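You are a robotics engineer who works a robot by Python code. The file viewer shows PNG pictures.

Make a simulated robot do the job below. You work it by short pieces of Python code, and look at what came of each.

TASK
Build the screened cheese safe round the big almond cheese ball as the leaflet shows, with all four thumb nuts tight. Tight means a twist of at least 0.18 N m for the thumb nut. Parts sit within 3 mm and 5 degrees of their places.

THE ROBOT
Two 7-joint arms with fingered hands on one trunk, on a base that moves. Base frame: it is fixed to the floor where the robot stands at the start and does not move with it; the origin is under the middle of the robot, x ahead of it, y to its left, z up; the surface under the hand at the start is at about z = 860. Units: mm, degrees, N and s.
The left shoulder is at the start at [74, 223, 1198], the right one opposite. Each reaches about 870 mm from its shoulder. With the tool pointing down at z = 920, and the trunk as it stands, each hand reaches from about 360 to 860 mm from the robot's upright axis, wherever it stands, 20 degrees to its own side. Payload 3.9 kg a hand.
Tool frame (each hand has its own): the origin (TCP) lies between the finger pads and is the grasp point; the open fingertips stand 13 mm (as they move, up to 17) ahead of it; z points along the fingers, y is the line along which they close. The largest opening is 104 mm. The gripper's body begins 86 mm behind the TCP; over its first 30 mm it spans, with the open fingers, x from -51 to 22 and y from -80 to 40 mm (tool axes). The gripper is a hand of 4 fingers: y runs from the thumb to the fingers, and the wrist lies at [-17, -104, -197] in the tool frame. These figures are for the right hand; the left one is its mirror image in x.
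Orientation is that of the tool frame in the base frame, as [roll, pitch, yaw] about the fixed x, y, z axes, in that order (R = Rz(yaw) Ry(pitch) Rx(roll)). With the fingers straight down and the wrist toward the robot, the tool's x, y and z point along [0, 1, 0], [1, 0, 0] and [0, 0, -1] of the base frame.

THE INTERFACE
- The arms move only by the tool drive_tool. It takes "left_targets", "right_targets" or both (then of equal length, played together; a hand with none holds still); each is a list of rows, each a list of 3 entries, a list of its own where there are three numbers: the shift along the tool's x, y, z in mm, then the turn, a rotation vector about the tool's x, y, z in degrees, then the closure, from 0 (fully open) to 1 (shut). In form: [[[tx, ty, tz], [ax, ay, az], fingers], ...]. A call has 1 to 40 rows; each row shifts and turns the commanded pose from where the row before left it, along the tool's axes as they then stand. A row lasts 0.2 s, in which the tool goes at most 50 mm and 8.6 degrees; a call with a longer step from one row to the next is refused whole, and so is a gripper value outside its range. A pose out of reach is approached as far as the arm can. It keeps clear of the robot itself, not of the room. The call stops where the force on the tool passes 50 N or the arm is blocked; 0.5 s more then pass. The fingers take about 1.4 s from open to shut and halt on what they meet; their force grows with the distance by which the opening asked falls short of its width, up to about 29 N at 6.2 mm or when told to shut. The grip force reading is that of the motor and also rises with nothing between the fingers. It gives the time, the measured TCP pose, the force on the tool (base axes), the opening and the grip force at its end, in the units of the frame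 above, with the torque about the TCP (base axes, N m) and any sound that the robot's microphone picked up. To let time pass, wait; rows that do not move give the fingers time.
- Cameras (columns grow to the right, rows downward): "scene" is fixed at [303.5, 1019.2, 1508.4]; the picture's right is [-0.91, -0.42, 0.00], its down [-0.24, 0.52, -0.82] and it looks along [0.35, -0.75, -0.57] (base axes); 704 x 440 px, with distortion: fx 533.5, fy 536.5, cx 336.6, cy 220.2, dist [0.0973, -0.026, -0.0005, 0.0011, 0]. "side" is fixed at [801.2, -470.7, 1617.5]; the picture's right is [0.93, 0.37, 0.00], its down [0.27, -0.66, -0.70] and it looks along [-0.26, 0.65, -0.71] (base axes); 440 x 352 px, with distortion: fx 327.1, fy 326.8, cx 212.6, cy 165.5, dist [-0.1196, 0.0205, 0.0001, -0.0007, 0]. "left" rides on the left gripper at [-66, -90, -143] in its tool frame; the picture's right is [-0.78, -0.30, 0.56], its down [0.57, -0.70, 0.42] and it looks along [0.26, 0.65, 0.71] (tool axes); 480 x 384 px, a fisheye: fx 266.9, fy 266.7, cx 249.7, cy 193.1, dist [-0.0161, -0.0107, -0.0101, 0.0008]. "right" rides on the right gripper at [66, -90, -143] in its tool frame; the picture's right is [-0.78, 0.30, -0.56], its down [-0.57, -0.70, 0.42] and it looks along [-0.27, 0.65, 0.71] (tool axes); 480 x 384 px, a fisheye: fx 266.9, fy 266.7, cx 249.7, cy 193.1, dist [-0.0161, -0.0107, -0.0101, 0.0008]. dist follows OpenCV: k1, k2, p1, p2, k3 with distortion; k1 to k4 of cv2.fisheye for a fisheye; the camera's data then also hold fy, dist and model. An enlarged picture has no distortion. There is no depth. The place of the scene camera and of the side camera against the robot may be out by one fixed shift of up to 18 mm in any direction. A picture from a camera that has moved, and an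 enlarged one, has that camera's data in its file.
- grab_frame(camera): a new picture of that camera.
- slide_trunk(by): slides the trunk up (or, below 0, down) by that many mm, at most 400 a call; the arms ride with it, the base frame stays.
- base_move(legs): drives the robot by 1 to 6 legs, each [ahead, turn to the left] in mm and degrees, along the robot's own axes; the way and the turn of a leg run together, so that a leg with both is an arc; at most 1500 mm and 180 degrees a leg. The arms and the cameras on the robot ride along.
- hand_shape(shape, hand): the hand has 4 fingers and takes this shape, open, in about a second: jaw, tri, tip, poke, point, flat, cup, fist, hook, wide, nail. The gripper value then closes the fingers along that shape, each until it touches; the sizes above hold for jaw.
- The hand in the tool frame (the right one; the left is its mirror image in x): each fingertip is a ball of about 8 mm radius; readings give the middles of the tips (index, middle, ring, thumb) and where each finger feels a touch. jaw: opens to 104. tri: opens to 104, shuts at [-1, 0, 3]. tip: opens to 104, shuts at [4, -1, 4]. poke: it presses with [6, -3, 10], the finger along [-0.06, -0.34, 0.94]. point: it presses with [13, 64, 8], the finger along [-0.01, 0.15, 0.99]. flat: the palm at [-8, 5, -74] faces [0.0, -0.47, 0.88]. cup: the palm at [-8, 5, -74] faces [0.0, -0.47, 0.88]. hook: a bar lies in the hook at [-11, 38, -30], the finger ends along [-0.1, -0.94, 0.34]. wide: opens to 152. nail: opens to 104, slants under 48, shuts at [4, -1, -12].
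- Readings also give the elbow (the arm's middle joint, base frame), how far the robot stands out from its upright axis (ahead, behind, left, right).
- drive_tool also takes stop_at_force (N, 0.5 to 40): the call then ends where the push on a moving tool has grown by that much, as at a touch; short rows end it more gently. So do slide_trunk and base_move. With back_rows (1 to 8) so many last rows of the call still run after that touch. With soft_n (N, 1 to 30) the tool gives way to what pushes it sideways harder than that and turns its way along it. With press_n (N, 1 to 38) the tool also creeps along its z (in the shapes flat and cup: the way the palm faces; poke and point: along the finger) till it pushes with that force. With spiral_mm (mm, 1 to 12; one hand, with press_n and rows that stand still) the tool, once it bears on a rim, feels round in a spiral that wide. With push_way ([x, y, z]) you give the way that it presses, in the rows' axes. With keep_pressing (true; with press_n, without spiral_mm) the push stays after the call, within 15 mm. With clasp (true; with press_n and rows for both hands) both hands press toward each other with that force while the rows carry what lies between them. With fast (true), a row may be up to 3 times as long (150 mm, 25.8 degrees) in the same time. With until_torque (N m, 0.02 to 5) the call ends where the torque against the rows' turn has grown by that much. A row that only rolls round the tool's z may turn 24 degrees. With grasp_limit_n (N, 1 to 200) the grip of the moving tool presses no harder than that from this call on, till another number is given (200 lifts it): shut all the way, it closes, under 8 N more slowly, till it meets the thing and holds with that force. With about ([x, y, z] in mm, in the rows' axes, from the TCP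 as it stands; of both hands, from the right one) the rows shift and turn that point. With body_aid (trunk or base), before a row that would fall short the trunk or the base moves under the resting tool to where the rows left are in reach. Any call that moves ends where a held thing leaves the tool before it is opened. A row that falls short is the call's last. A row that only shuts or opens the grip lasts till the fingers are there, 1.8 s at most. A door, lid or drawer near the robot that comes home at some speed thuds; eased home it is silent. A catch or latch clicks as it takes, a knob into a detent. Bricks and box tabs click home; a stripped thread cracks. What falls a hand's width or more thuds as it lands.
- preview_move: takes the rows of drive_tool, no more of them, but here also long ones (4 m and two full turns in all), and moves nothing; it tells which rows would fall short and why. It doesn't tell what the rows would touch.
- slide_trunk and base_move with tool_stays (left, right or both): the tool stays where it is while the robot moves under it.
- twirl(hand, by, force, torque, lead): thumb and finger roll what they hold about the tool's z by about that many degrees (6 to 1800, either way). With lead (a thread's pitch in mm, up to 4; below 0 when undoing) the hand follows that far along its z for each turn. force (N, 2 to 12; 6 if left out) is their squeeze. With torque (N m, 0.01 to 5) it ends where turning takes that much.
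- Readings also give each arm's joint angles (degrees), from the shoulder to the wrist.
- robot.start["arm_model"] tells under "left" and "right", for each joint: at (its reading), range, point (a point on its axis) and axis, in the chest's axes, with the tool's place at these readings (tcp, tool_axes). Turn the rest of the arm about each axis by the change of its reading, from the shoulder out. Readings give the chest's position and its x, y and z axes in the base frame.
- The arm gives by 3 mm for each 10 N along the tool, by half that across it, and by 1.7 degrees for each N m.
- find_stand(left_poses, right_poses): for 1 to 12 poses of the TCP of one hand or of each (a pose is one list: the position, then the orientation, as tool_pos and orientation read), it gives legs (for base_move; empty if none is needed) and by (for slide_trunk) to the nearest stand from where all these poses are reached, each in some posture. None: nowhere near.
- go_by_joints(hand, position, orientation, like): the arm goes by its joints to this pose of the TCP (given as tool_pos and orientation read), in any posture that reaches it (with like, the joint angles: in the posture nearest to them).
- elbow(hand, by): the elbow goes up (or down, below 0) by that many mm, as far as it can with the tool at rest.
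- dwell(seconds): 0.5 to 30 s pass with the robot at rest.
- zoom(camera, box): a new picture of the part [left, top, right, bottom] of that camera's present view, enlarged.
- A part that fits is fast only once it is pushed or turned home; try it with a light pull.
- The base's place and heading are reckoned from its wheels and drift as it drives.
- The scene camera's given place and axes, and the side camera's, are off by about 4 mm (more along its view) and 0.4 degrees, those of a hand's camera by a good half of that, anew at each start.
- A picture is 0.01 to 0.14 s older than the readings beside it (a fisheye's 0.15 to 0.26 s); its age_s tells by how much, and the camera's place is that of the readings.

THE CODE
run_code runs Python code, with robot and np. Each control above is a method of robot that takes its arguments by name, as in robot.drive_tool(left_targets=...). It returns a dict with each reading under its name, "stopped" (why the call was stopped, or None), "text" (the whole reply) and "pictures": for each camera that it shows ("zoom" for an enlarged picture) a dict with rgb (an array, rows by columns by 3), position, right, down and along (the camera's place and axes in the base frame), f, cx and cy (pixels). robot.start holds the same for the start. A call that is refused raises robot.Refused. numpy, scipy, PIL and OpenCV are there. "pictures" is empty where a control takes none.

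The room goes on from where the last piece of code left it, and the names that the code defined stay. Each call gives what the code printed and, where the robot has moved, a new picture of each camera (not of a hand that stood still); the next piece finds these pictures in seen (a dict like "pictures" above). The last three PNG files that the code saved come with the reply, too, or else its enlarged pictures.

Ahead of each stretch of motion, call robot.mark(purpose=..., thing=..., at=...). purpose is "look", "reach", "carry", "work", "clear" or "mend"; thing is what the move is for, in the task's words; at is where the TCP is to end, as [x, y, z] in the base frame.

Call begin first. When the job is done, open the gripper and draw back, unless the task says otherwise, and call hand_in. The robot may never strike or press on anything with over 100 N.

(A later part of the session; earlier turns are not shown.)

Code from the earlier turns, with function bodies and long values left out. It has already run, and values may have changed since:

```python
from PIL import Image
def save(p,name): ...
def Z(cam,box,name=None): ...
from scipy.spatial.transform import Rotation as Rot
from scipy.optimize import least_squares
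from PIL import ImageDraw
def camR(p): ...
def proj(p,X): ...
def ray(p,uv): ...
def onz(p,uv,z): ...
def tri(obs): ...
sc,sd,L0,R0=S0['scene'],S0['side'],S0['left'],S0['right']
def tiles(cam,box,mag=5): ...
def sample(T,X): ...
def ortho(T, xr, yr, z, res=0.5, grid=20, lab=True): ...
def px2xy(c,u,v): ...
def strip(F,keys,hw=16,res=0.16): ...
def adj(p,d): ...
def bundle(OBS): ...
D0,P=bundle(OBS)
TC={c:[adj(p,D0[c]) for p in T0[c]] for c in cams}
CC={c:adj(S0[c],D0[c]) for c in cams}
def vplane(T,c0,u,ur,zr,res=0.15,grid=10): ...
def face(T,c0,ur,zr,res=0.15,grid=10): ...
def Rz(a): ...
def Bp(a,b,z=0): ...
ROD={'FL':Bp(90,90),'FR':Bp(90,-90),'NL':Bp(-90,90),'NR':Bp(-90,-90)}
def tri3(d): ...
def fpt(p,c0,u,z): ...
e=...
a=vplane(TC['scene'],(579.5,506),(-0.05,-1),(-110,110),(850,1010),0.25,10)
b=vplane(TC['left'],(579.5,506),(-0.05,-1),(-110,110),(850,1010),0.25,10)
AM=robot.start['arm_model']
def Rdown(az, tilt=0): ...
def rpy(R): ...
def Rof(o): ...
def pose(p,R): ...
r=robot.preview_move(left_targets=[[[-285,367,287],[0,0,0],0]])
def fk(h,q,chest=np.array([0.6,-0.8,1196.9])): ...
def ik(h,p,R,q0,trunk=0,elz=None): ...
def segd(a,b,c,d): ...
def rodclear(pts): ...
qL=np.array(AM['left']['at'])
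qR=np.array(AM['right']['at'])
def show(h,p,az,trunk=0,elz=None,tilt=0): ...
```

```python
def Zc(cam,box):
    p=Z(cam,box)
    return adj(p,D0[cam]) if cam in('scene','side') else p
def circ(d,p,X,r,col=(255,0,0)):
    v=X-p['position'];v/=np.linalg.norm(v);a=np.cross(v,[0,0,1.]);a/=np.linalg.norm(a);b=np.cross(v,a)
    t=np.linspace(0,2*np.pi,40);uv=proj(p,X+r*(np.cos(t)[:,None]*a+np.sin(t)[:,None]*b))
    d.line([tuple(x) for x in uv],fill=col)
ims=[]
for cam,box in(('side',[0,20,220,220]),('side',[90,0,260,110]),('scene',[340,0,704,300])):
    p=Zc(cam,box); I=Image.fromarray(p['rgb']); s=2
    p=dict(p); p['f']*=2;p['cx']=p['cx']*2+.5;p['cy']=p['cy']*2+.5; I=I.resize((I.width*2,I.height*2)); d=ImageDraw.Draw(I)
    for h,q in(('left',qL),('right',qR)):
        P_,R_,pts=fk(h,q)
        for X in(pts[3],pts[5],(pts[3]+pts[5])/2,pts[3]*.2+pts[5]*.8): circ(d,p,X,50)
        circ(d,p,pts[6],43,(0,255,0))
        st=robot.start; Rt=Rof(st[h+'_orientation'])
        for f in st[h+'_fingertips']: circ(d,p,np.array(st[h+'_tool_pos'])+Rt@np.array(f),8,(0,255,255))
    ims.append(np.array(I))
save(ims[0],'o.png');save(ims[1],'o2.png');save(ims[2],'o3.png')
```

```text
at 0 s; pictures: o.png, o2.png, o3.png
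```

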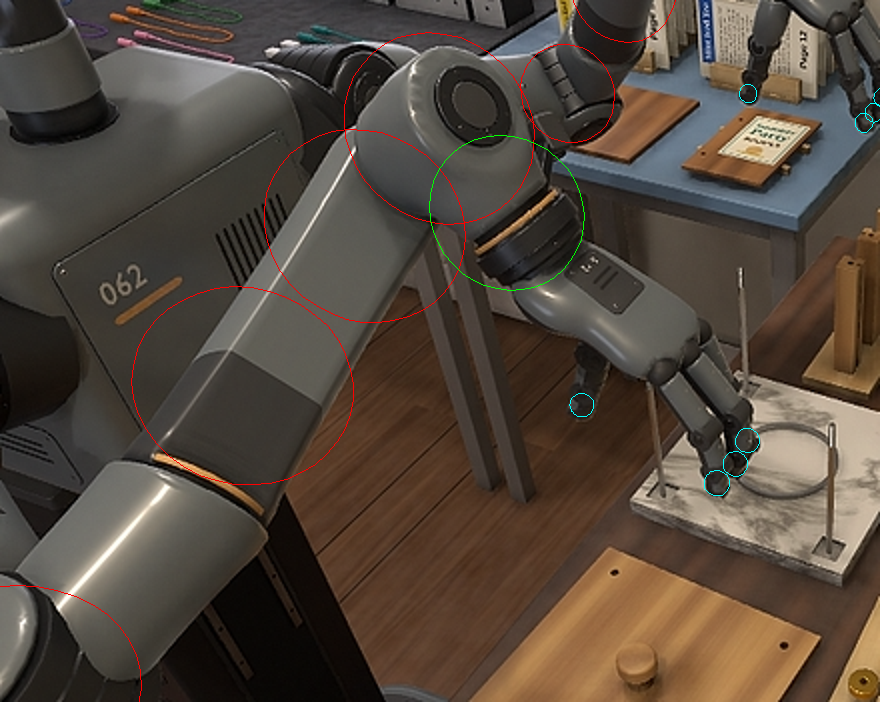

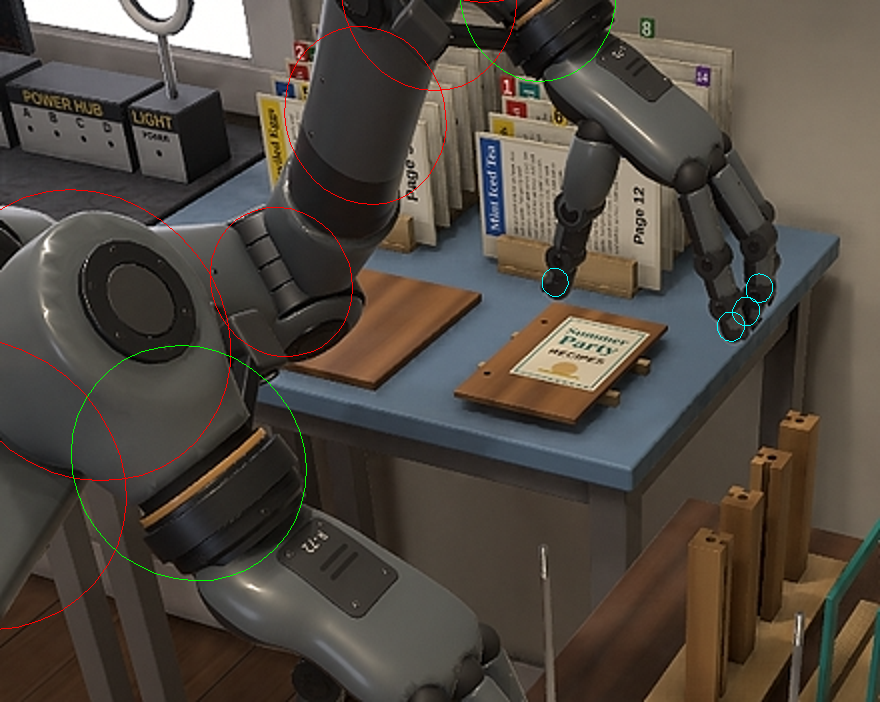

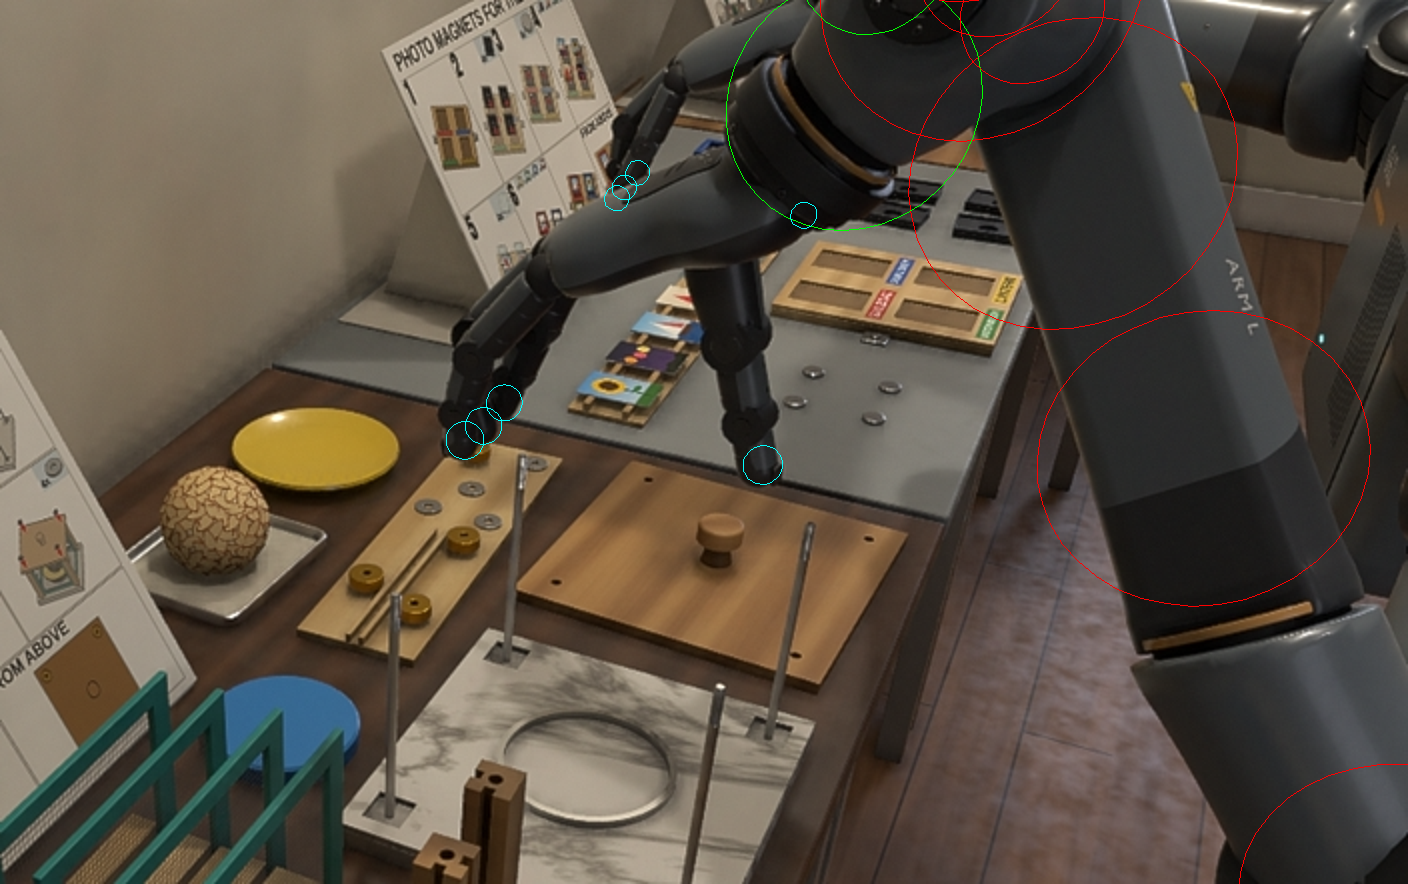

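```python
HS=[((-17,-104,-197),50),((-17,-71,-153),42),((-17,-55,-132),38),((-15,-35,-110),34),((-15,-5,-100),34),((-15,25,-80),32),((66,-90,-143),22),((35,-82,-148),16),((0,-45,-80),18)]
HN=['wrist','flange','ring','palm1','palm2','knuck','cam','brk','thumb']
def seg(a,b,n=30): return np.array(a,float)+np.linspace(0,1,n)[:,None]*(np.array(b,float)-np.array(a,float))
OB={}
for k,v in ROD.items(): OB['rod'+k]=(seg(v+[0,0,877],v+[0,0,1031]),3)
POST={1:(482.9,443.2),2:(484.6,503.2),3:(486.5,563.1),4:(488.2,623.1)}
for k,v in POST.items(): OB['post%d'%k]=(seg(v+(870,),v+(996,)),17)
SCR={i+1:np.array([579.0,505.9])+(np.array([687.0,500.4])-[579.0,505.9])*i/3 for i in range(4)}
for k,v in SCR.items(): OB['scr%d'%k]=(seg(np.r_[v+[-4.1,-82],991],np.r_[v+[4.1,82],991]),3)
# leaflet plane
lf={}
for n,o in {'BR':[(sc,(288,234)),(L0,(337,139)),(R0,(108,107))],'TR':[(sc,(212,95)),(L0,(257,29))],'TL':[(sc,(0,205)),(L0,(123,146)),(sd,(373,55))]}.items():
    lf[n],e=tri([(adj(p,D0['scene' if p is sc else 'side' if p is sd else 'left' if p is L0 else 'right']),uv) for p,uv in o]); print(n,lf[n],e)
OB['leaf']=(np.array([lf['BR']+a*(lf['TR']-lf['BR'])+b*(lf['TL']-lf['TR']) for a in np.linspace(0,1,25) for b in np.linspace(0,1,35)]),2)
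def clear(h,p,R,pts=None,skip=()):
    s=1 if h=='right' else -1
    S=[(np.array(p)+R@np.array([s*c[0],c[1],c[2]]),r,n) for (c,r),n in zip(HS,HN)]
    if pts is not None:
        S+=[(x,45,'forearm') for x in seg(pts[3],pts[5],15)]+[(pts[3],62,'elbow')]+[(x,55,'upper') for x in seg(pts[1],pts[3],8)]
    out=[]
    for k,(A,ra) in OB.items():
        if k in skip: continue
        b=min((np.linalg.norm(A-c,axis=1).min()-r-ra,n) for c,r,n in S); out.append((round(b[0]),k,b[1]))
    return sorted(out)[:3]
def show(h,p,az,trunk=0,elz=None,tilt=0,skip=(),q0=None):
    R=Rdown(az,tilt)
    q,e,pts=ik(h,np.array(p,float),R,(qL if h=='left' else qR) if q0 is None else q0,trunk,elz)
    print(h,np.array(p).round(0),az,'tr',trunk,'err %.1f'%e,'q',q.round(0),'el',pts[3].round(0),clear(h,p,R,pts,skip))
for az in(10,20,30):
    for tr,elz in ((0,None),(0,1200),(100,None),(100,1250)): show('left',(675,293,868),az,tr,elz)
for az in(-3,-12,-20): show('left',(482,263,888),az,0)
for az in(45,70,90):
    for tr,elz in ((0,None),(-80,None)): show('right',(675,293,868),az,tr,elz)
```

```text
BR [757.37 266.56 860.48] [3.76 1.63 2.42]
TR [ 899.98  260.33 1125.44] [1.32 1.32]
TL [ 922.36  673.63 1123.9 ] [1.54 2.59 2.48]
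left [675 293 868] 10 tr 0 err 0.0 q [ 28.  35. -22.  88.  21. -71.  37.] el [234. 364. 998.] [(-18, 'rodNL', 'forearm'), (12, 'rodFL', 'flange'), (29, 'rodFR', 'cam')]
left [675 293 868] 10 tr 0 err 0.0 q [ 69.  68. -93.  94.  46. -43.  78.] el [ 279.  438. 1199.] [(12, 'rodFL', 'flange'), (29, 'rodFR', 'cam'), (55, 'rodNL', 'forearm')]
left [675 293 868] 10 tr 100 err 0.0 q [ 25.  28. -23.  75.  14. -58.  36.] el [ 223.  334. 1073.] [(10, 'rodNL', 'forearm'), (12, 'rodFL', 'flange'), (29, 'rodFR', 'cam')]
left [675 293 868] 10 tr 100 err 0.0 q [ 62.  58. -98.  81.  35. -34.  87.] el [ 297.  413. 1249.] [(12, 'rodFL', 'flange'), (29, 'rodFR', 'cam'), (63, 'leaf', 'knuck')]
left [675 293 868] 20 tr 0 err 0.0 q [ 29.  34. -24.  88.  15. -75.  48.] el [239. 359. 999.] [(-9, 'rodNL', 'forearm'), (23, 'rodFL', 'flange'), (31, 'rodFR', 'cam')]
left [675 293 868] 20 tr 0 err 0.0 q [ 70.  67. -94.  94.  44. -50.  89.] el [ 287.  431. 1199.] [(23, 'rodFL', 'flange'), (31, 'rodFR', 'cam'), (58, 'rodNL', 'forearm')]
left [675 293 868] 20 tr 100 err 0.0 q [ 26.  27. -25.  74.   8. -61.  49.] el [ 227.  330. 1074.] [(20, 'rodNL', 'forearm'), (23, 'rodFL', 'flange'), (31, 'rodFR', 'cam')]
left [675 293 868] 20 tr 100 err 0.0 q [  64.   57. -100.   81.   36.  -42.   97.] el [ 304.  405. 1249.] [(23, 'rodFL', 'flange'), (31, 'rodFR', 'cam'), (66, 'leaf', 'knuck')]
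left [675 293 868] 30 tr 0 err 0.0 q [ 31.  33. -26.  86.  11. -79.  59.] el [ 247.  352. 1001.] [(0, 'rodNL', 'forearm'), (36, 'rodFL', 'flange'), (41, 'rodFR', 'wrist')]
left [675 293 868] 30 tr 0 err 0.0 q [ 72.  64. -95.  93.  45. -57.  98.] el [ 297.  421. 1199.] [(36, 'rodFL', 'flange'), (41, 'rodFR', 'wrist'), (62, 'rodNL', 'forearm')]
left [675 293 868] 30 tr 100 err 0.0 q [ 27.  27. -28.  72.   4. -66.  61.] el [ 235.  325. 1077.] [(28, 'rodNL', 'forearm'), (36, 'rodFL', 'flange'), (41, 'rodFR', 'wrist')]
left [675 293 868] 30 tr 100 err 0.0 q [  65.   54. -101.   81.   38.  -49.  105.] el [ 312.  395. 1249.] [(36, 'rodFL', 'flange'), (41, 'rodFR', 'wrist'), (70, 'leaf', 'knuck')]
left [482 263 888] -3 tr 0 err 0.0 q [ -5.  47. -15. 133.  24. -75.  36.] el [ 73. 430. 994.] [(-1, 'rodNR', 'cam'), (31, 'rodNL', 'flange'), (64, 'rodFL', 'knuck')]
left [482 263 888] -12 tr 0 err 0.0 q [ -6.  48. -12. 132.  32. -72.  25.] el [ 71. 433. 997.] [(15, 'rodNR', 'cam'), (22, 'rodNL', 'flange'), (66, 'rodFL', 'knuck')]
left [482 263 888] -20 tr 0 err 0.0 q [ -6.  49.  -9. 132.  39. -70.  15.] el [  71.  436. 1001.] [(15, 'rodNL', 'flange'), (31, 'rodNR', 'cam'), (69, 'rodFL', 'knuck')]
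right [675 293 868] 45 tr 0 err 34.4 q [  87.  -18. -100.   21.   89.  -28.   22.] el [ 308.  -39. 1143.] [(-20, 'rodFR', 'forearm'), (48, 'rodFL', 'cam'), (57, 'leaf', 'knuck')]
right [675 293 868] 45 tr -80 err 23.3 q [ 94. -17. -88.  21.  90. -38.  16.] el [ 314.  -35. 1101.] [(-19, 'rodFR', 'forearm'), (48, 'rodFL', 'cam'), (57, 'leaf', 'knuck')]
right [675 293 868] 70 tr 0 err 48.1 q [ 84. -16. -75.  21.  91. -33. -22.] el [ 317.  -50. 1144.] [(-10, 'rodFR', 'forearm'), (62, 'leaf', 'knuck'), (81, 'scr4', 'knuck')]
right [675 293 868] 70 tr -80 err 37.4 q [ 91. -14. -67.  21.  91. -42. -22.] el [ 323.  -47. 1100.] [(-9, 'rodFR', 'forearm'), (62, 'leaf', 'knuck'), (81, 'scr4', 'knuck')]
right [675 293 868] 90 tr 0 err 65.5 q [ 82. -15. -61.  21.  91. -40. -50.] el [ 321.  -56. 1145.] [(3, 'rodFR', 'forearm'), (69, 'leaf', 'knuck'), (74, 'scr4', 'knuck')]
right [675 293 868] 90 tr -80 err 55.3 q [ 89. -13. -56.  21.  91. -48. -48.] el [ 327.  -53. 1100.] [(4, 'rodFR', 'forearm'), (69, 'leaf', 'knuck'), (74, 'scr4', 'knuck')]
at 0 s; pictures: none, as the robot has not moved
```

```python
from scipy.spatial.transform import Slerp
LAST=dict(robot.start); GR={'left':0.,'right':0.}; LOG=[]
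def upd(r):
    for k,v in r.items():
        if k not in('pictures',): LAST[k]=v
    LOG.append({k:v for k,v in r.items() if k!='pictures'})
    return r
def cur(h): return np.array(LAST[h+'_tool_pos'],float),Rof(LAST[h+'_orientation'])
def azof(R): return np.degrees(np.arctan2(R[1,1],R[0,1]))
def rep(h,r=None):
    p,R=cur(h)
    print(h,'t',LAST['t'],'pos',p,'az %.2f'%azof(R),'zax',(R[:,2]*57.3).round(2)[:2],'F',LAST[h+'_force'],'T',LAST[h+'_torque'],'w',LAST[h+'_gripper_width'],'gf',LAST[h+'_gripper_force'],'stop',LAST.get('stopped'))
    print('   q',LAST[h+'_joint angles'],'el',LAST[h+'_elbow'],'chest',LAST['chest position'],'tips',LAST[h+'_fingertips'])
    known=('t:','left_tool','left_ori','left_force','left_torque','left_gripper','left_shape','left_fingertips','left_joint','left_elbow','right_tool','right_ori','right_force','right_torque','right_gripper','right_shape','right_fingertips','right_joint','right_elbow','trunk travel','robot x','stands out','chest')
    for l in LAST['text'].split('\n'):
        if l and not l.startswith(known): print('   >',l)
def path(start,wps,g0,v=40.,w=7.5,blend=45.,vend=None,acc=14.):
    # wps: list of (pos,R,grip); corners are rounded; returns list of (pos,R,grip)
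    Ps=[np.array(start[0],float)]+[np.array(x[0],float) for x in wps]; Rs=[start[1]]+[x[1] for x in wps]; Gs=[g0]+[x[2] for x in wps]
    L=[max(np.linalg.norm(Ps[i+1]-Ps[i]),np.degrees(Rot.from_matrix(Rs[i].T@Rs[i+1]).magnitude())*v/w,1e-3) for i in range(len(wps))]
    S=np.r_[0,np.cumsum(L)]; sl=Slerp(S,Rot.from_matrix(np.array(Rs))); Ps=np.array(Ps)
    lin=lambda s:np.array([np.interp(s,S,Ps[:,k]) for k in range(3)])
    def at(s):
        for i in range(1,len(S)-1):
            b=min(blend,L[i-1]/2,L[i]/2)
            if abs(s-S[i])<b:
                t=(s-S[i]+b)/(2*b); return (1-t)**2*lin(S[i]-b)+2*t*(1-t)*Ps[i]+t*t*lin(S[i]+b)
        return lin(s)
    T=S[-1]; n=1
    while True:
        st=np.array([min(v,acc*(i+.7),acc*(n-i-.5)) for i in range(n)])
        if st.sum()>=T: break
        n+=1
    ss=np.minimum(np.cumsum(st)*T/st.sum(),T)
    return [(at(s),sl(s).as_matrix(),float(np.interp(s,S,Gs))) for s in ss]
def torows(start,pl):
    p,R=start; rows=[]
    for P_,R_,g in pl:
        rows.append([[float(x) for x in R.T@(P_-p)],[float(x) for x in np.degrees(Rot.from_matrix(R.T@R_).as_rotvec())],float(np.clip(g,0,1))]); p,R=P_,R_
    return rows
def go(h,wps,v=40.,w=7.5,blend=45.,acc=14.,dry=False,tail=0,**kw):
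    st=cur(h); pl=path(st,wps,GR[h],v,w,blend,acc=acc); rows=torows(st,pl)
    rows+=[[[0,0,0],[0,0,0],rows[-1][2]]]*tail
    if dry:
        print(len(rows),'rows;',robot.preview_move(**{h+'_targets':rows})['text'].split('\n')[0]); print(' min clear',min(clear(h,p,R)[0] for p,R,g in pl)); return pl
    r=upd(robot.drive_tool(**{h+'_targets':rows},**kw)); GR[h]=rows[-1][2]; rep(h); return r
def armclear(h,skip=()):
    p,R=cur(h); _,_,pts=fk(h,LAST[h+'_joint angles'],np.array(LAST['chest position'])); return clear(h,p,R,pts,skip)
DISC=np.array([675.0,293.2])
robot.mark(purpose='reach',thing='blue cooling disc',at=[675,293,868])
upd(robot.hand_shape(shape='wide',hand='left')); rep('left')
wp=[((640,310,1110),Rdown(20),0),((675,293,1010),Rdown(25),0)]
go('left',wp,dry=True)
go('left',wp); print(armclear('left'))
```

```text
left t 0.9 pos [ 447.6  409.2 1184.8] az 0.00 zax [ 0.1 -0.1] F [-0.7, 0.1, 0.1] T [0.01, 0.02, -0.01] w 149.4 gf 0.0 stop None
   q [11.2, 66.8, 33.2, 128.0, 74.6, -107.0, 26.7] el [131.4, 493.6, 1108.7] chest [0.6, -0.8, 1196.9] tips [[-14.3, 81.6, -13.6], [10.6, 81.9, -11.7], [36.2, 79.8, -12.7], [0.4, -83.5, -13.0]]
12 rows; every row is in reach
 min clear (84, 'rodFL', 'palm1')
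left t 3.8 pos [ 674.9  292.4 1009.3] az 25.00 zax [-0.04  0.09] F [0.5, 1.2, -0.9] T [-0.01, 0.01, -0.01] w 151.9 gf 0.1 stop None
   q [46.3, 55.2, -37.0, 98.0, 37.8, -86.3, 63.9] el [273.2, 418.7, 1108.4] chest [0.7, 0.6, 1195.1] tips [[-14.8, 82.1, -14.0], [10.3, 83.3, -12.6], [36.5, 83.5, -16.8], [-0.4, -84.1, -14.3]]
   > left joints allow a turn about the tool's z of: [120.0, -100.0]
[(65, 'rodNL', 'forearm'), (84, 'rodFL', 'palm1'), (107, 'scr4', 'knuck')]
at 4 s; pictures: scene, left, side
```

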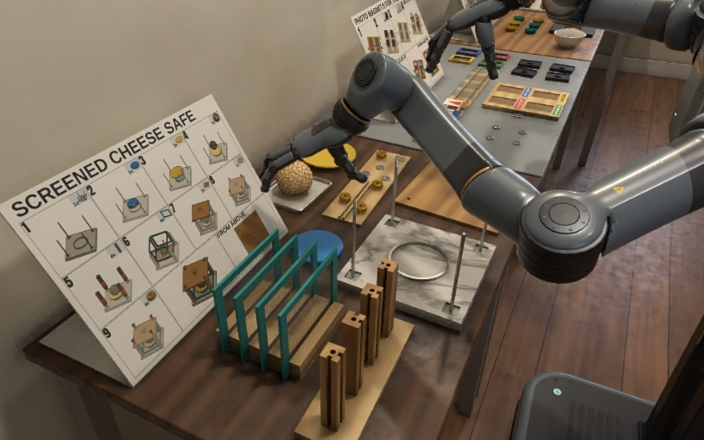

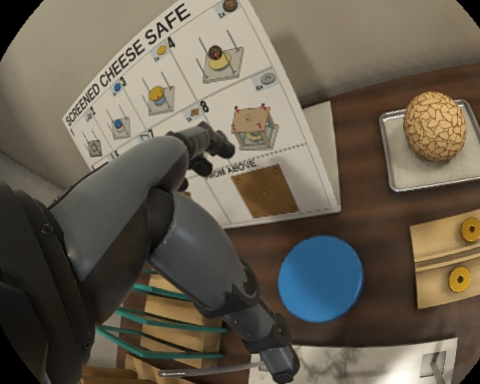

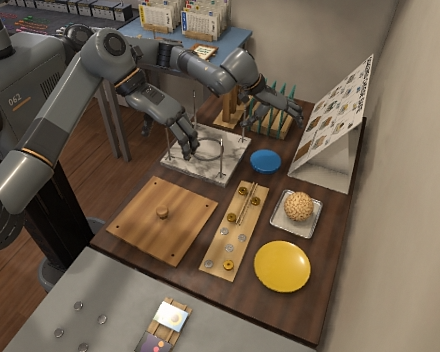

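```python
Z('left',[130,0,290,160],'z1.png')
Z('scene',[250,100,390,200],'z2.png')
TL=tiles('left',[240,80,480,384],3)
a=ortho(TL,(560,760),(90,390),873.3,0.4,10); b=ortho(TC['left'],(560,760),(90,390),873.3,0.4,10)
save(np.hstack([a,b]),'o.png')
```

```text
at 4 s; pictures: z1.png, z2.png, o.png
```

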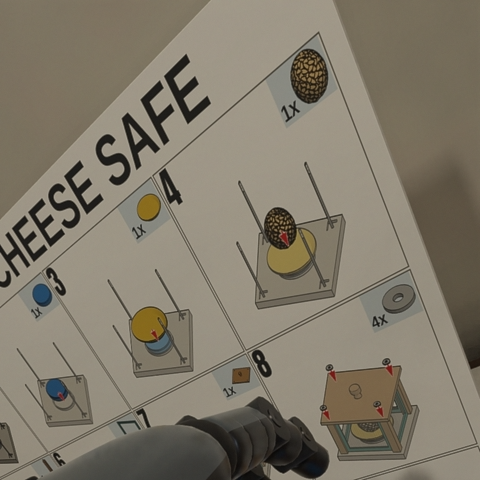

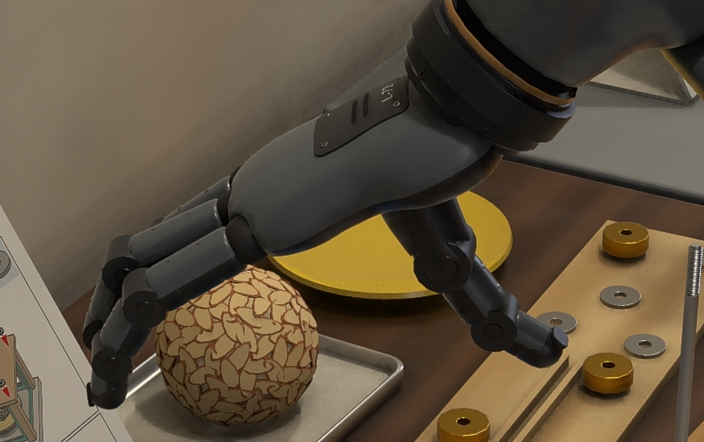

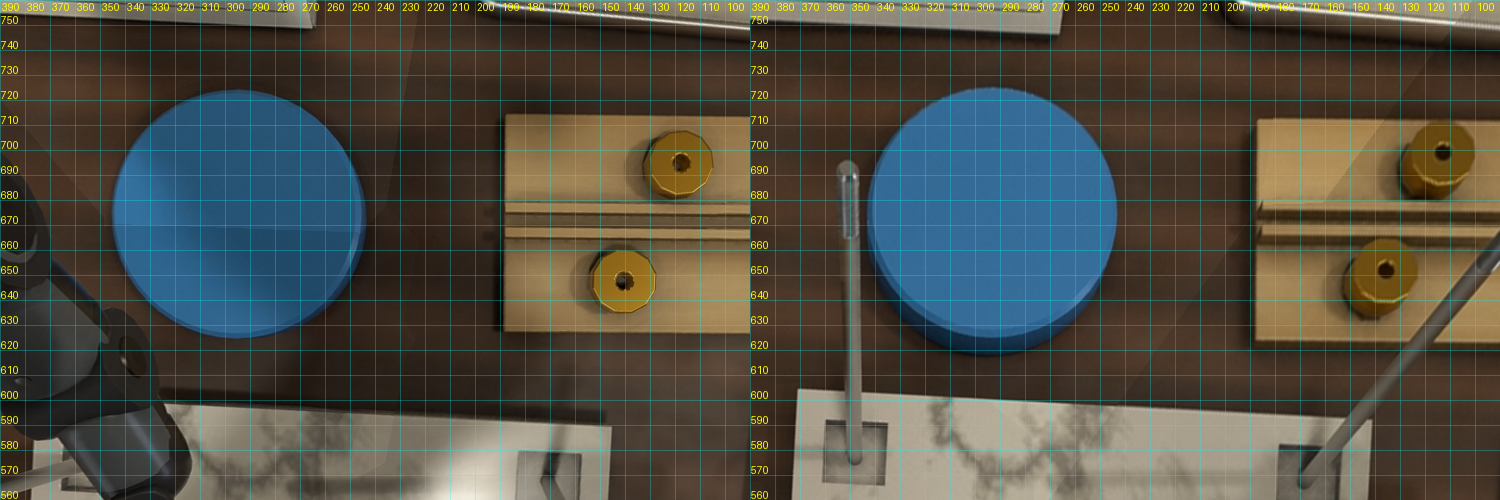

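```python
def boxof(cam,Xs,m=4):
    c=CC[cam] if cam in('scene','side') else cam
    uv=proj(c,np.array(Xs,float)); return [float(uv[:,0].min()-m),float(uv[:,1].min()-m),float(uv[:,0].max()+m),float(uv[:,1].max()+m)]
def Tfix(cam,Xs,mag=6,m=4): return [adj(p,D0[cam]) for p in tiles(cam,boxof(cam,Xs,m),mag)]
def plane(T,o,u,v,ur,vr,res=0.2,grid=10):
    us=np.arange(ur[0],ur[1],res); vs=np.arange(vr[0],vr[1],res)
    X=np.array(o,float)+us[None,:,None]*np.array(u,float)+vs[:,None,None]*np.array(v,float)
    im=sample(T,X); I=Image.fromarray(im); d=ImageDraw.Draw(I,'RGBA')
    if grid:
        for z in np.arange(np.ceil(vr[0]/grid)*grid,vr[1]+1e-6,grid):
            vv=(z-vr[0])/res; d.line([(0,vv),(im.shape[1],vv)],fill=(0,255,255,70)); d.text((1,vv-11),'%g'%z,fill=(255,255,0,255))
        for y in np.arange(np.ceil(ur[0]/grid)*grid,ur[1]+1e-6,grid):
            uu=(y-ur[0])/res; d.line([(uu,0),(uu,im.shape[0])],fill=(0,255,255,70)); d.text((uu+2,1),'%g'%y,fill=(255,255,0,255))
    return np.array(I)
def gam(im,g=0.6): return (255*(im/255.)**g).astype(np.uint8)
p,R=cur('left')
Ts=Tfix('scene',[p+R@np.array([x,y,z]) for x in(-20,40) for y in(-110,110) for z in(-110,15)])
a=plane(Ts,p,R[:,1],R[:,2],(-110,10),(-110,15),0.2); b=plane(Ts,p+R[:,0]*36,R[:,1],R[:,2],(0,120),(-110,15),0.2)
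save(gam(np.hstack([a,b])),'o.png')
Z('left',[140,110,330,384],'z1.png')
```

```text
at 4 s; pictures: o.png, z1.png
```

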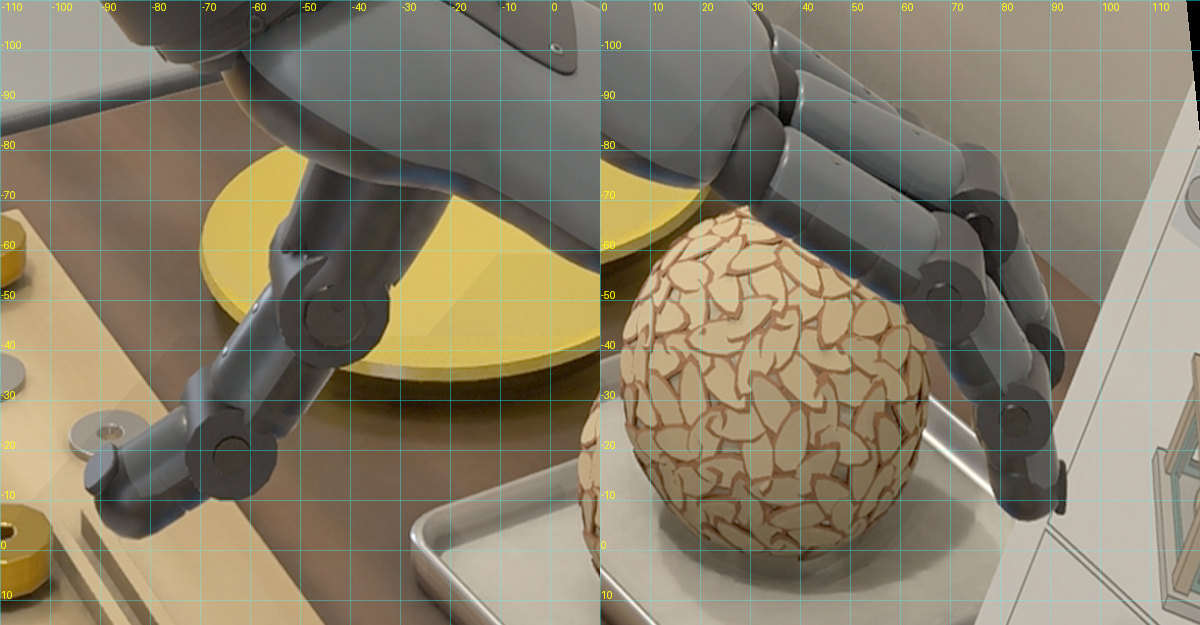

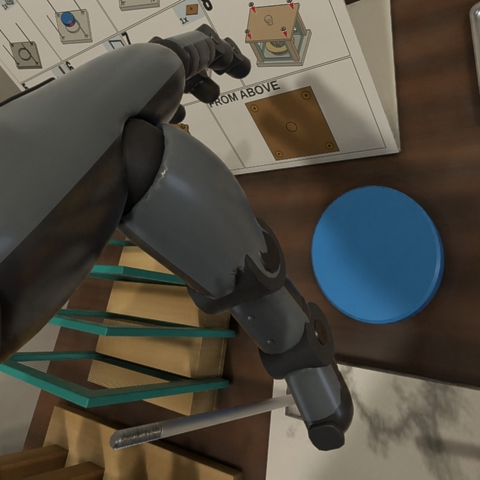

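```python
def jac(h,q,ch):
    P0,R0_,_=fk(h,q,ch); J=np.zeros((6,7))
    for i in range(7):
        d=np.zeros(7);d[i]=1e-3;P1,R1,_=fk(h,q+d,ch); J[:3,i]=(P1-P0)/1e-3; J[3:,i]=np.degrees(Rot.from_matrix(R1@R0_.T).as_rotvec())/1e-3
    return J,P0,R0_
def simpath(h,q,pl,ch=None):
    ch=np.array(LAST['chest position']) if ch is None else ch; q=np.array(q,float); out=[]
    for p,R,g in pl:
        for it in range(4):
            J,P0,R0_=jac(h,q,ch); e=np.r_[p-P0,np.degrees(Rot.from_matrix(R@R0_.T).as_rotvec())]
            q=q+J.T@np.linalg.solve(J@J.T+1e-3*np.eye(6),e)*(0.5 if it==0 else 1)
        out.append((q.copy(),fk(h,q,ch)[2]))
    return out
def swivel(pts):
    s,e,w=pts[1],pts[3],pts[5]; a=(w-s)/np.linalg.norm(w-s); d=np.array([0,0,-1.]);d-=a*(a@d);d/=np.linalg.norm(d); v=e-s
    return np.degrees(np.arctan2(np.cross(d,v)@a,d@v))
st0=(np.array(robot.start['left_tool_pos']),Rof(robot.start['left_orientation']))
o=simpath('left',qL,path(st0,wp,0)); print(o[-1][0],o[-1][1][3],swivel(o[-1][1]))
print('start',swivel(fk('left',qL)[2]),swivel(fk('right',qR)[2]),'now',swivel(fk('left',LAST['left_joint angles'])[2]))
pl=path(cur('left'),[((675,293,872),Rdown(25),0)],0)
for (p,R,g),(q,pts) in zip(pl,simpath('left',LAST['left_joint angles'],pl)): print(p,pts[3],swivel(pts),clear('left',p,R,pts))
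```

```text
[ 45.9   54.14 -35.76  97.74  37.   -87.03  63.03] [ 275.51  419.   1104.44] 61.19354007167897
start 45.070088444379465 -76.35364508899059 now 62.724819895119055
[ 674.91  292.43 1001.58] [ 273.93  421.25 1105.96] 62.793951553556816 [(61, 'rodNL', 'forearm'), (79, 'rodFL', 'palm1'), (102, 'scr4', 'knuck')]
[674.92 292.52 982.85] [ 270.46  421.03 1099.06] 63.05829386901519 [(51, 'rodNL', 'forearm'), (66, 'rodFL', 'palm1'), (87, 'rodFR', 'cam')]
[674.94 292.65 953.09] [ 265.48  419.8  1088.4 ] 63.38357946240198 [(34, 'rodNL', 'forearm'), (52, 'rodFL', 'palm1'), (63, 'rodFR', 'cam')]
[674.96 292.78 921.6 ] [ 260.95  417.33 1077.46] 63.60168503460327 [(16, 'rodNL', 'forearm'), (38, 'rodFL', 'ring'), (44, 'rodFR', 'cam')]
[674.98 292.9  894.04] [ 257.66  414.13 1068.11] 63.68735268773853 [(0, 'rodNL', 'forearm'), (31, 'rodFL', 'flange'), (35, 'rodFR', 'cam')]
[675.   292.98 877.51] [ 255.99  411.73 1062.59] 63.69169962648466 [(-10, 'rodNL', 'forearm'), (30, 'rodFL', 'flange'), (35, 'rodFR', 'cam')]
[675. 293. 872.] [ 255.49  410.85 1060.77] 63.68519808730088 [(-13, 'rodNL', 'forearm'), (30, 'rodFL', 'flange'), (35, 'rodFR', 'cam')]
at 4 s; pictures: none, as the robot has not moved
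```

```python
def simclear(h,wps,q=None,start=None,skip=(),ch=None,blend=45.,verbose=False):
    q=LAST[h+'_joint angles'] if q is None else q; start=cur(h) if start is None else start
    pl=path(start,wps,0,v=25,w=5,blend=blend); o=simpath(h,q,pl,ch); best={}
    for (p,R,g),(qq,pts) in zip(pl,o):
        for c,k,n in clear(h,p,R,pts,skip):
            if k not in best or c<best[k][0]: best[k]=(c,k,n,p.round(0).tolist())
    Q=np.array([x[0] for x in o]); rg=np.array(AM[h]['range']); mar=np.minimum(Q-rg[:,0],rg[:,1]-Q).min(0)
    print(' clear',sorted(best.values())[:3],'\n  end q',Q[-1].round(0),'el',o[-1][1][3].round(0),'margins',mar.round(0))
    return Q[-1],(pl[-1][0],pl[-1][1])
p,R=cur('left')
q1,_,pts=ik('left',p,R,np.array(LAST['left_joint angles']),-2,1190); print(q1,pts[3])
q2,s2=simclear('left',[((675,293,872),Rdown(25),0)],q1)
q3,s3=simclear('left',[((675,293,915),Rdown(25),0),((580,260,925),Rdown(8),0),((482,263,925),Rdown(-13),0),((482,263,890),Rdown(-13),0)],q2,s2)
q3,s3=simclear('left',[((675,293,960),Rdown(25),0),((580,260,975),Rdown(5),0),((482,263,965),Rdown(-13),0),((482,263,890),Rdown(-13),0)],q2,s2)
upd(robot.elbow(hand='left',by=80)); rep('left')
simclear('left',[((675,293,872),Rdown(25),0)])
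go('left',[((675,293.5,935),Rdown(25),0.07)],v=30); print(armclear('left'))
p,R=cur('left')
Ts=Tfix('scene',[p+R@np.array([x,y,z]) for x in(-20,40) for y in(-110,110) for z in(-110,15)])
a=plane(Ts,p,R[:,1],R[:,2],(-110,10),(-110,15),0.2); b=plane(Ts,p+R[:,0]*36,R[:,1],R[:,2],(0,120),(-110,15),0.2)
save(gam(np.hstack([a,b])),'o.png')
```

```text
[ 61.97  68.76 -61.18 100.59  51.08 -75.2   74.77] [ 271.93  443.88 1189.81]
 clear [(27, 'rodNL', 'forearm', [675.0, 293.0, 872.0]), (30, 'rodFL', 'flange', [675.0, 293.0, 878.0]), (35, 'rodFR', 'cam', [675.0, 293.0, 878.0])] 
  end q [ 53.  62. -68.  93.  38. -64.  82.] el [ 273.  433. 1134.] margins [109.  79.  79.  43. 114.  40.  90.]
 clear [(13, 'rodFR', 'cam', [638.0, 280.0, 919.0]), (17, 'rodNR', 'cam', [482.0, 263.0, 890.0]), (21, 'rodNL', 'flange', [482.0, 263.0, 890.0])] 
  end q [ 35.  97. -67. 135.  32. -38.  67.] el [ 136.  507. 1228.] margins [101.  47.  79.   6. 122.  49.  91.]
 clear [(17, 'rodNR', 'cam', [482.0, 263.0, 890.0]), (21, 'rodNL', 'flange', [482.0, 263.0, 890.0]), (30, 'rodFL', 'flange', [675.0, 293.0, 881.0])] 
  end q [ 34.  97. -65. 135.  33. -38.  67.] el [ 135.  507. 1226.] margins [100.  44.  79.   4. 113.  45.  91.]
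left t 5.0 pos [ 673.8  293.3 1008.3] az 25.00 zax [0.05 0.13] F [0.4, 0.0, 0.8] T [-0.01, 0.0, 0.0] w 151.9 gf 0.1 stop None
   q [60.5, 68.1, -59.1, 100.5, 50.2, -76.0, 74.2] el [272.1, 444.9, 1181.1] chest [0.6, 1.0, 1193.6] tips [[-14.8, 82.1, -14.0], [10.3, 83.3, -12.6], [36.5, 83.5, -16.8], [-0.4, -84.1, -14.3]]
 clear [(23, 'rodNL', 'forearm', [675.0, 293.0, 872.0]), (30, 'rodFL', 'flange', [675.0, 293.0, 879.0]), (35, 'rodFR', 'cam', [675.0, 293.0, 879.0])] 
  end q [ 51.  61. -66.  93.  38. -64.  81.] el [ 272.  433. 1127.] margins [110.  79.  81.  43. 115.  40.  91.]
left t 6.4 pos [676.1 293.2 935. ] az 25.00 zax [-0.13  0.05] F [-0.5, -0.8, -0.8] T [-0.02, 0.01, -0.03] w 140.7 gf 0.1 stop None
   q [55.2, 64.8, -63.0, 97.4, 43.5, -69.6, 77.7] el [271.1, 439.5, 1156.3] chest [-0.1, -0.1, 1195.5] tips [[-14.4, 77.8, -9.9], [10.3, 78.7, -8.8], [37.0, 77.2, -11.8], [-0.6, -78.7, -10.6]]
   > left joints allow a turn about the tool's z of: [120.0, -100.0]
[(43, 'rodFL', 'ring'), (52, 'rodFR', 'cam'), (67, 'rodNL', 'forearm')]
at 6 s; pictures: scene, left, side, o.png
```

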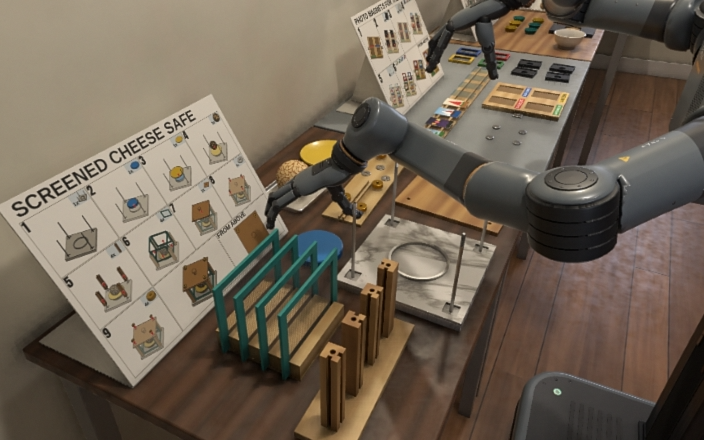

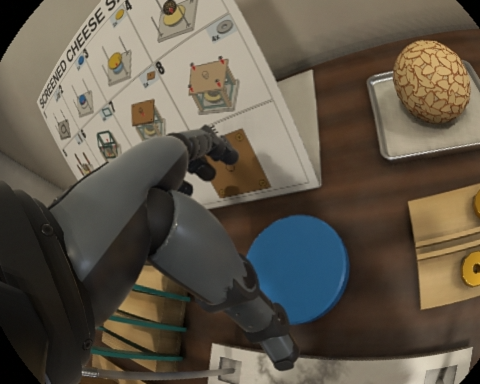

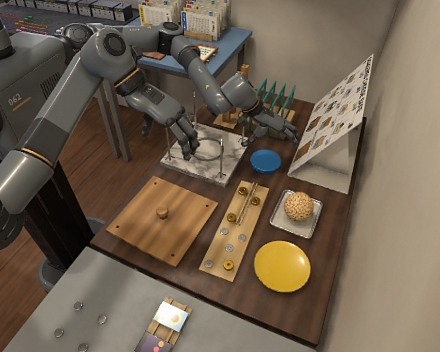

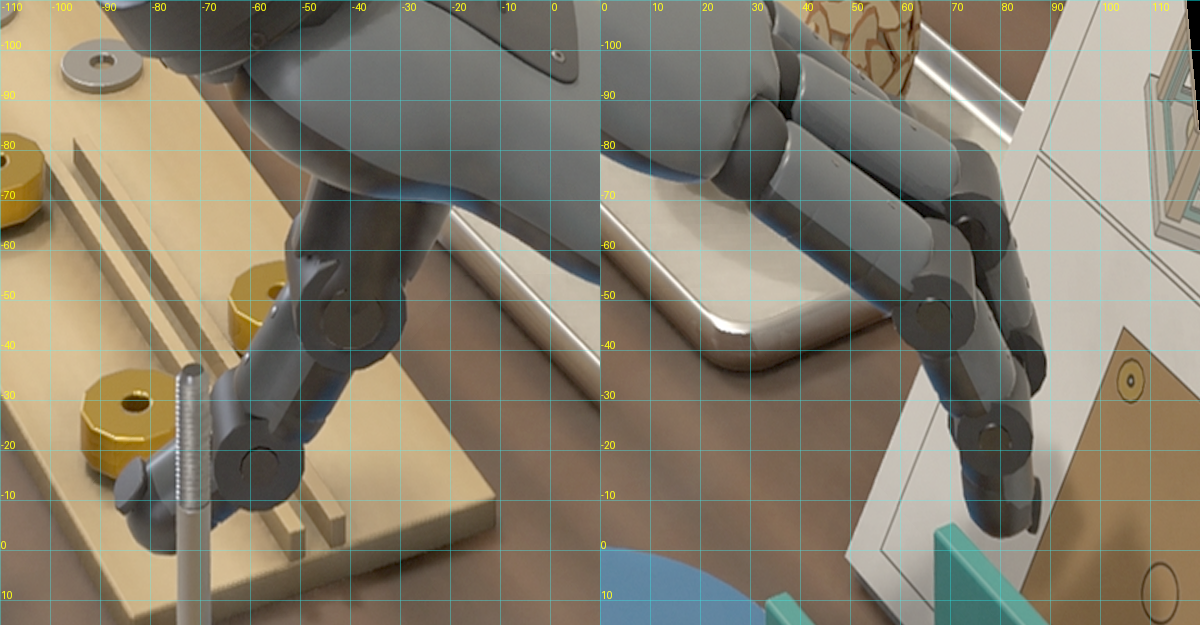

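```python
go('left',[((675,293.5,900),Rdown(25),0.22),((675,293.5,875),Rdown(25),0.24)],v=20,acc=10); print(armclear('left'))
p,R=cur('left')
Ts=Tfix('scene',[p+R@np.array([x,y,z]) for x in(-20,40) for y in(-110,110) for z in(-110,15)])
Z('left',[150,100,400,384],'z1.png'); Z('side',[230,125,300,185],'z2.png')
```

```text
left t 7.9 pos [675.2 292.  874.6] az 25.00 zax [-0.13  0.05] F [0.1, 0.1, 0.3] T [-0.01, -0.04, 0.03] w 117.2 gf 0.1 stop None
   q [50.9, 60.8, -65.2, 93.1, 37.6, -64.9, 80.2] el [271.0, 429.3, 1126.4] chest [-0.1, -0.1, 1195.5] tips [[-13.4, 61.8, -0.4], [10.4, 64.0, 0.8], [35.6, 65.7, -3.6], [0.4, -63.3, -1.0]]
   > left joints allow a turn about the tool's z of: [110.0, -90.0]
[(25, 'rodNL', 'forearm'), (31, 'rodFL', 'flange'), (35, 'rodFR', 'cam')]
at 8 s; pictures: scene, left, side, z1.png, z2.png
```

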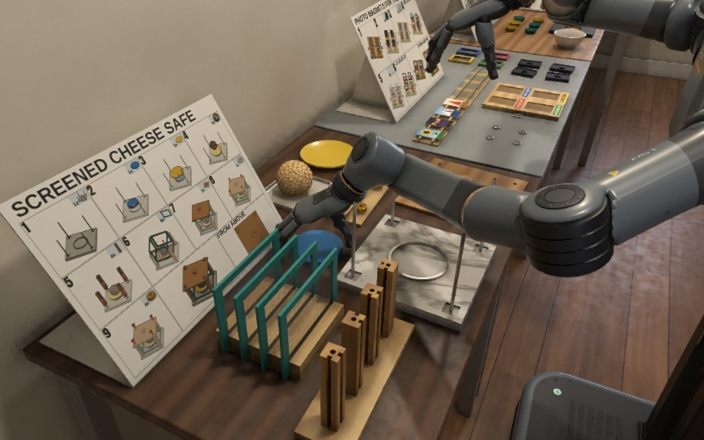

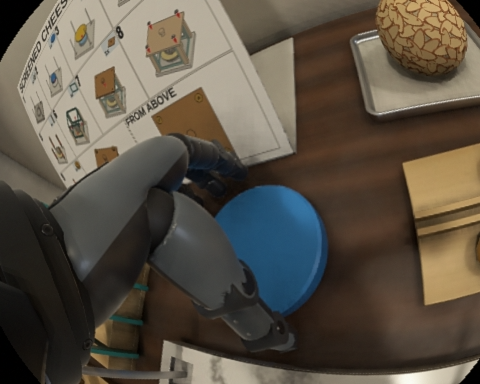

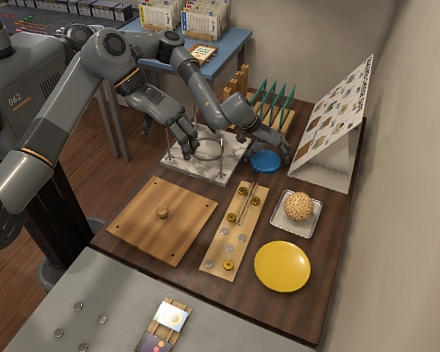

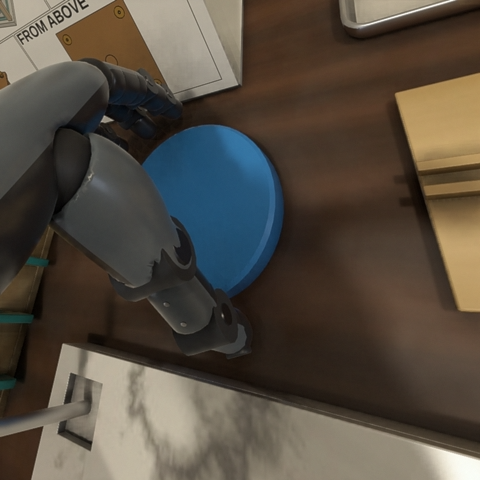

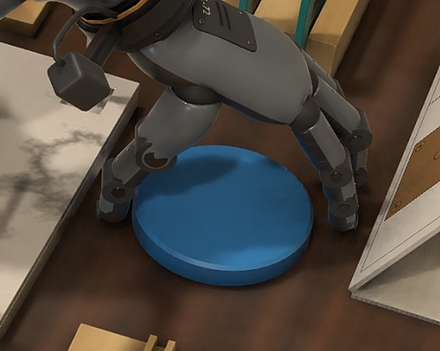

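```python
def rows_(h,rows,**kw):
    r=upd(robot.drive_tool(**{h+'_targets':rows},**kw)); GR[h]=rows[-1][2]; rep(h); return r
def shift(h,d,g=None,n=1,tail=0,rot=None,**kw):
    p,R=cur(h); g=GR[h] if g is None else g
    a=[0,0,0] if rot is None else [float(x) for x in R.T@np.array(rot,float)/n]
    return rows_(h,[[[float(x) for x in R.T@np.array(d,float)/n],a,g]]*n+[[[0,0,0],[0,0,0],g]]*tail,**kw)
rows_('left',[[[0,0,1.0],[0,0,0],0.3],[[0,0,0],[0,0,0],1.0],[[0,0,0],[0,0,0],1.0]],grasp_limit_n=15)
Z('side',[230,125,300,185],'z2.png')
```

```text
left t 9.4 pos [674.4 293.  875.5] az 25.00 zax [-0.18 -0.08] F [0.6, 0.6, -0.6] T [-0.04, 0.06, 0.01] w 91.1 gf 14.6 stop None
   q [50.8, 60.7, -65.2, 93.0, 37.6, -64.9, 80.2] el [270.0, 431.1, 1129.8] chest [0.1, -0.2, 1195.5] tips [[-12.7, 51.8, 5.7], [10.8, 52.6, 3.6], [34.4, 48.7, -0.1], [1.8, -56.6, 2.2]]
   > left_mean force: [0.38, -0.39, 0.21]
   > left_touch: [[-11.7, 45.9, 0.6], [10.5, 47.1, 3.4], -, [1.2, -50.4, 0.5]]
   > right_mean force: [-0.26, -0.16, -0.04]
   > left joints allow a turn about the tool's z of: [110.0, -90.0]
at 9 s; pictures: scene, left, side, z2.png
```

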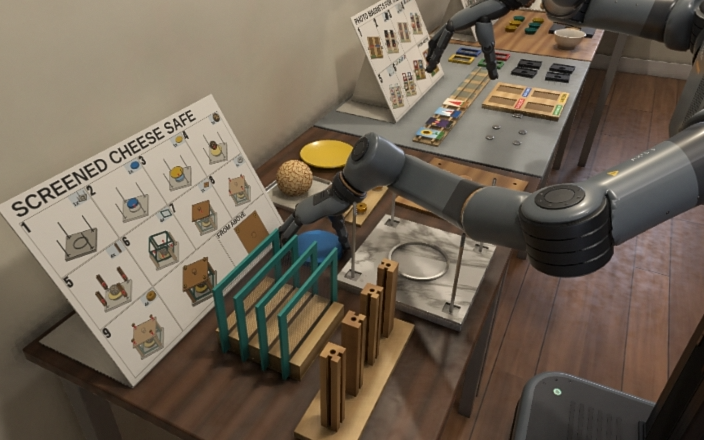

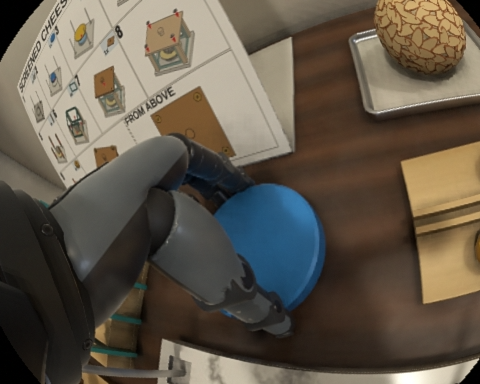

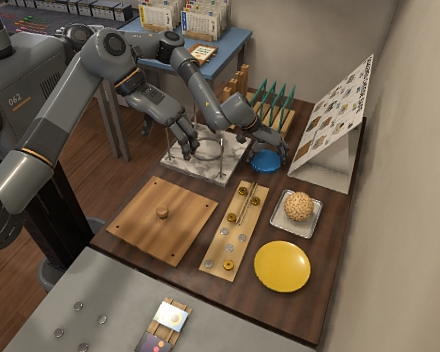

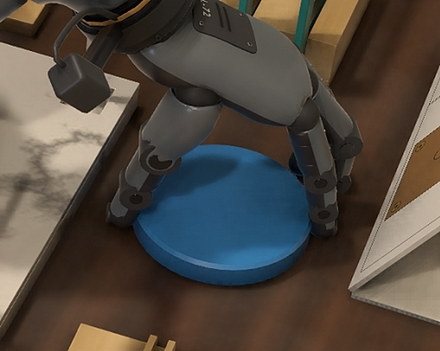

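```python
robot.mark(purpose='carry',thing='blue cooling disc',at=[482,263,893])
wp=[((674.4,293,905),Rdown(25),1)]
go('left',wp,v=15,acc=8,tail=2)
Z('side',[230,115,300,175],'z2.png')
```

```text
left t 10.7 pos [675.6 295.4 903.5] az 25.00 zax [-0.05 -0.13] F [-0.5, 0.2, -1.1] T [0.04, 0.01, -0.02] w 92.2 gf 14.3 stop None
   q [52.9, 63.2, -64.3, 95.6, 40.5, -67.0, 79.1] el [270.5, 440.3, 1141.2] chest [-0.0, -0.0, 1195.6] tips [[-10.7, 50.9, 4.5], [11.5, 51.9, 4.2], [32.5, 45.2, -0.4], [-0.4, -58.0, 2.3]]
   > left_mean force: [-0.52, -0.08, -1.2]
   > left_touch: [[-10.5, 45.4, 2.2], [10.6, 47.2, 3.7], -, [1.1, -53.0, 1.0]]
   > right_mean force: [0.19, 0.0, -0.01]
   > left joints allow a turn about the tool's z of: [110.0, -100.0]
at 11 s; pictures: scene, left, side, z2.png
```

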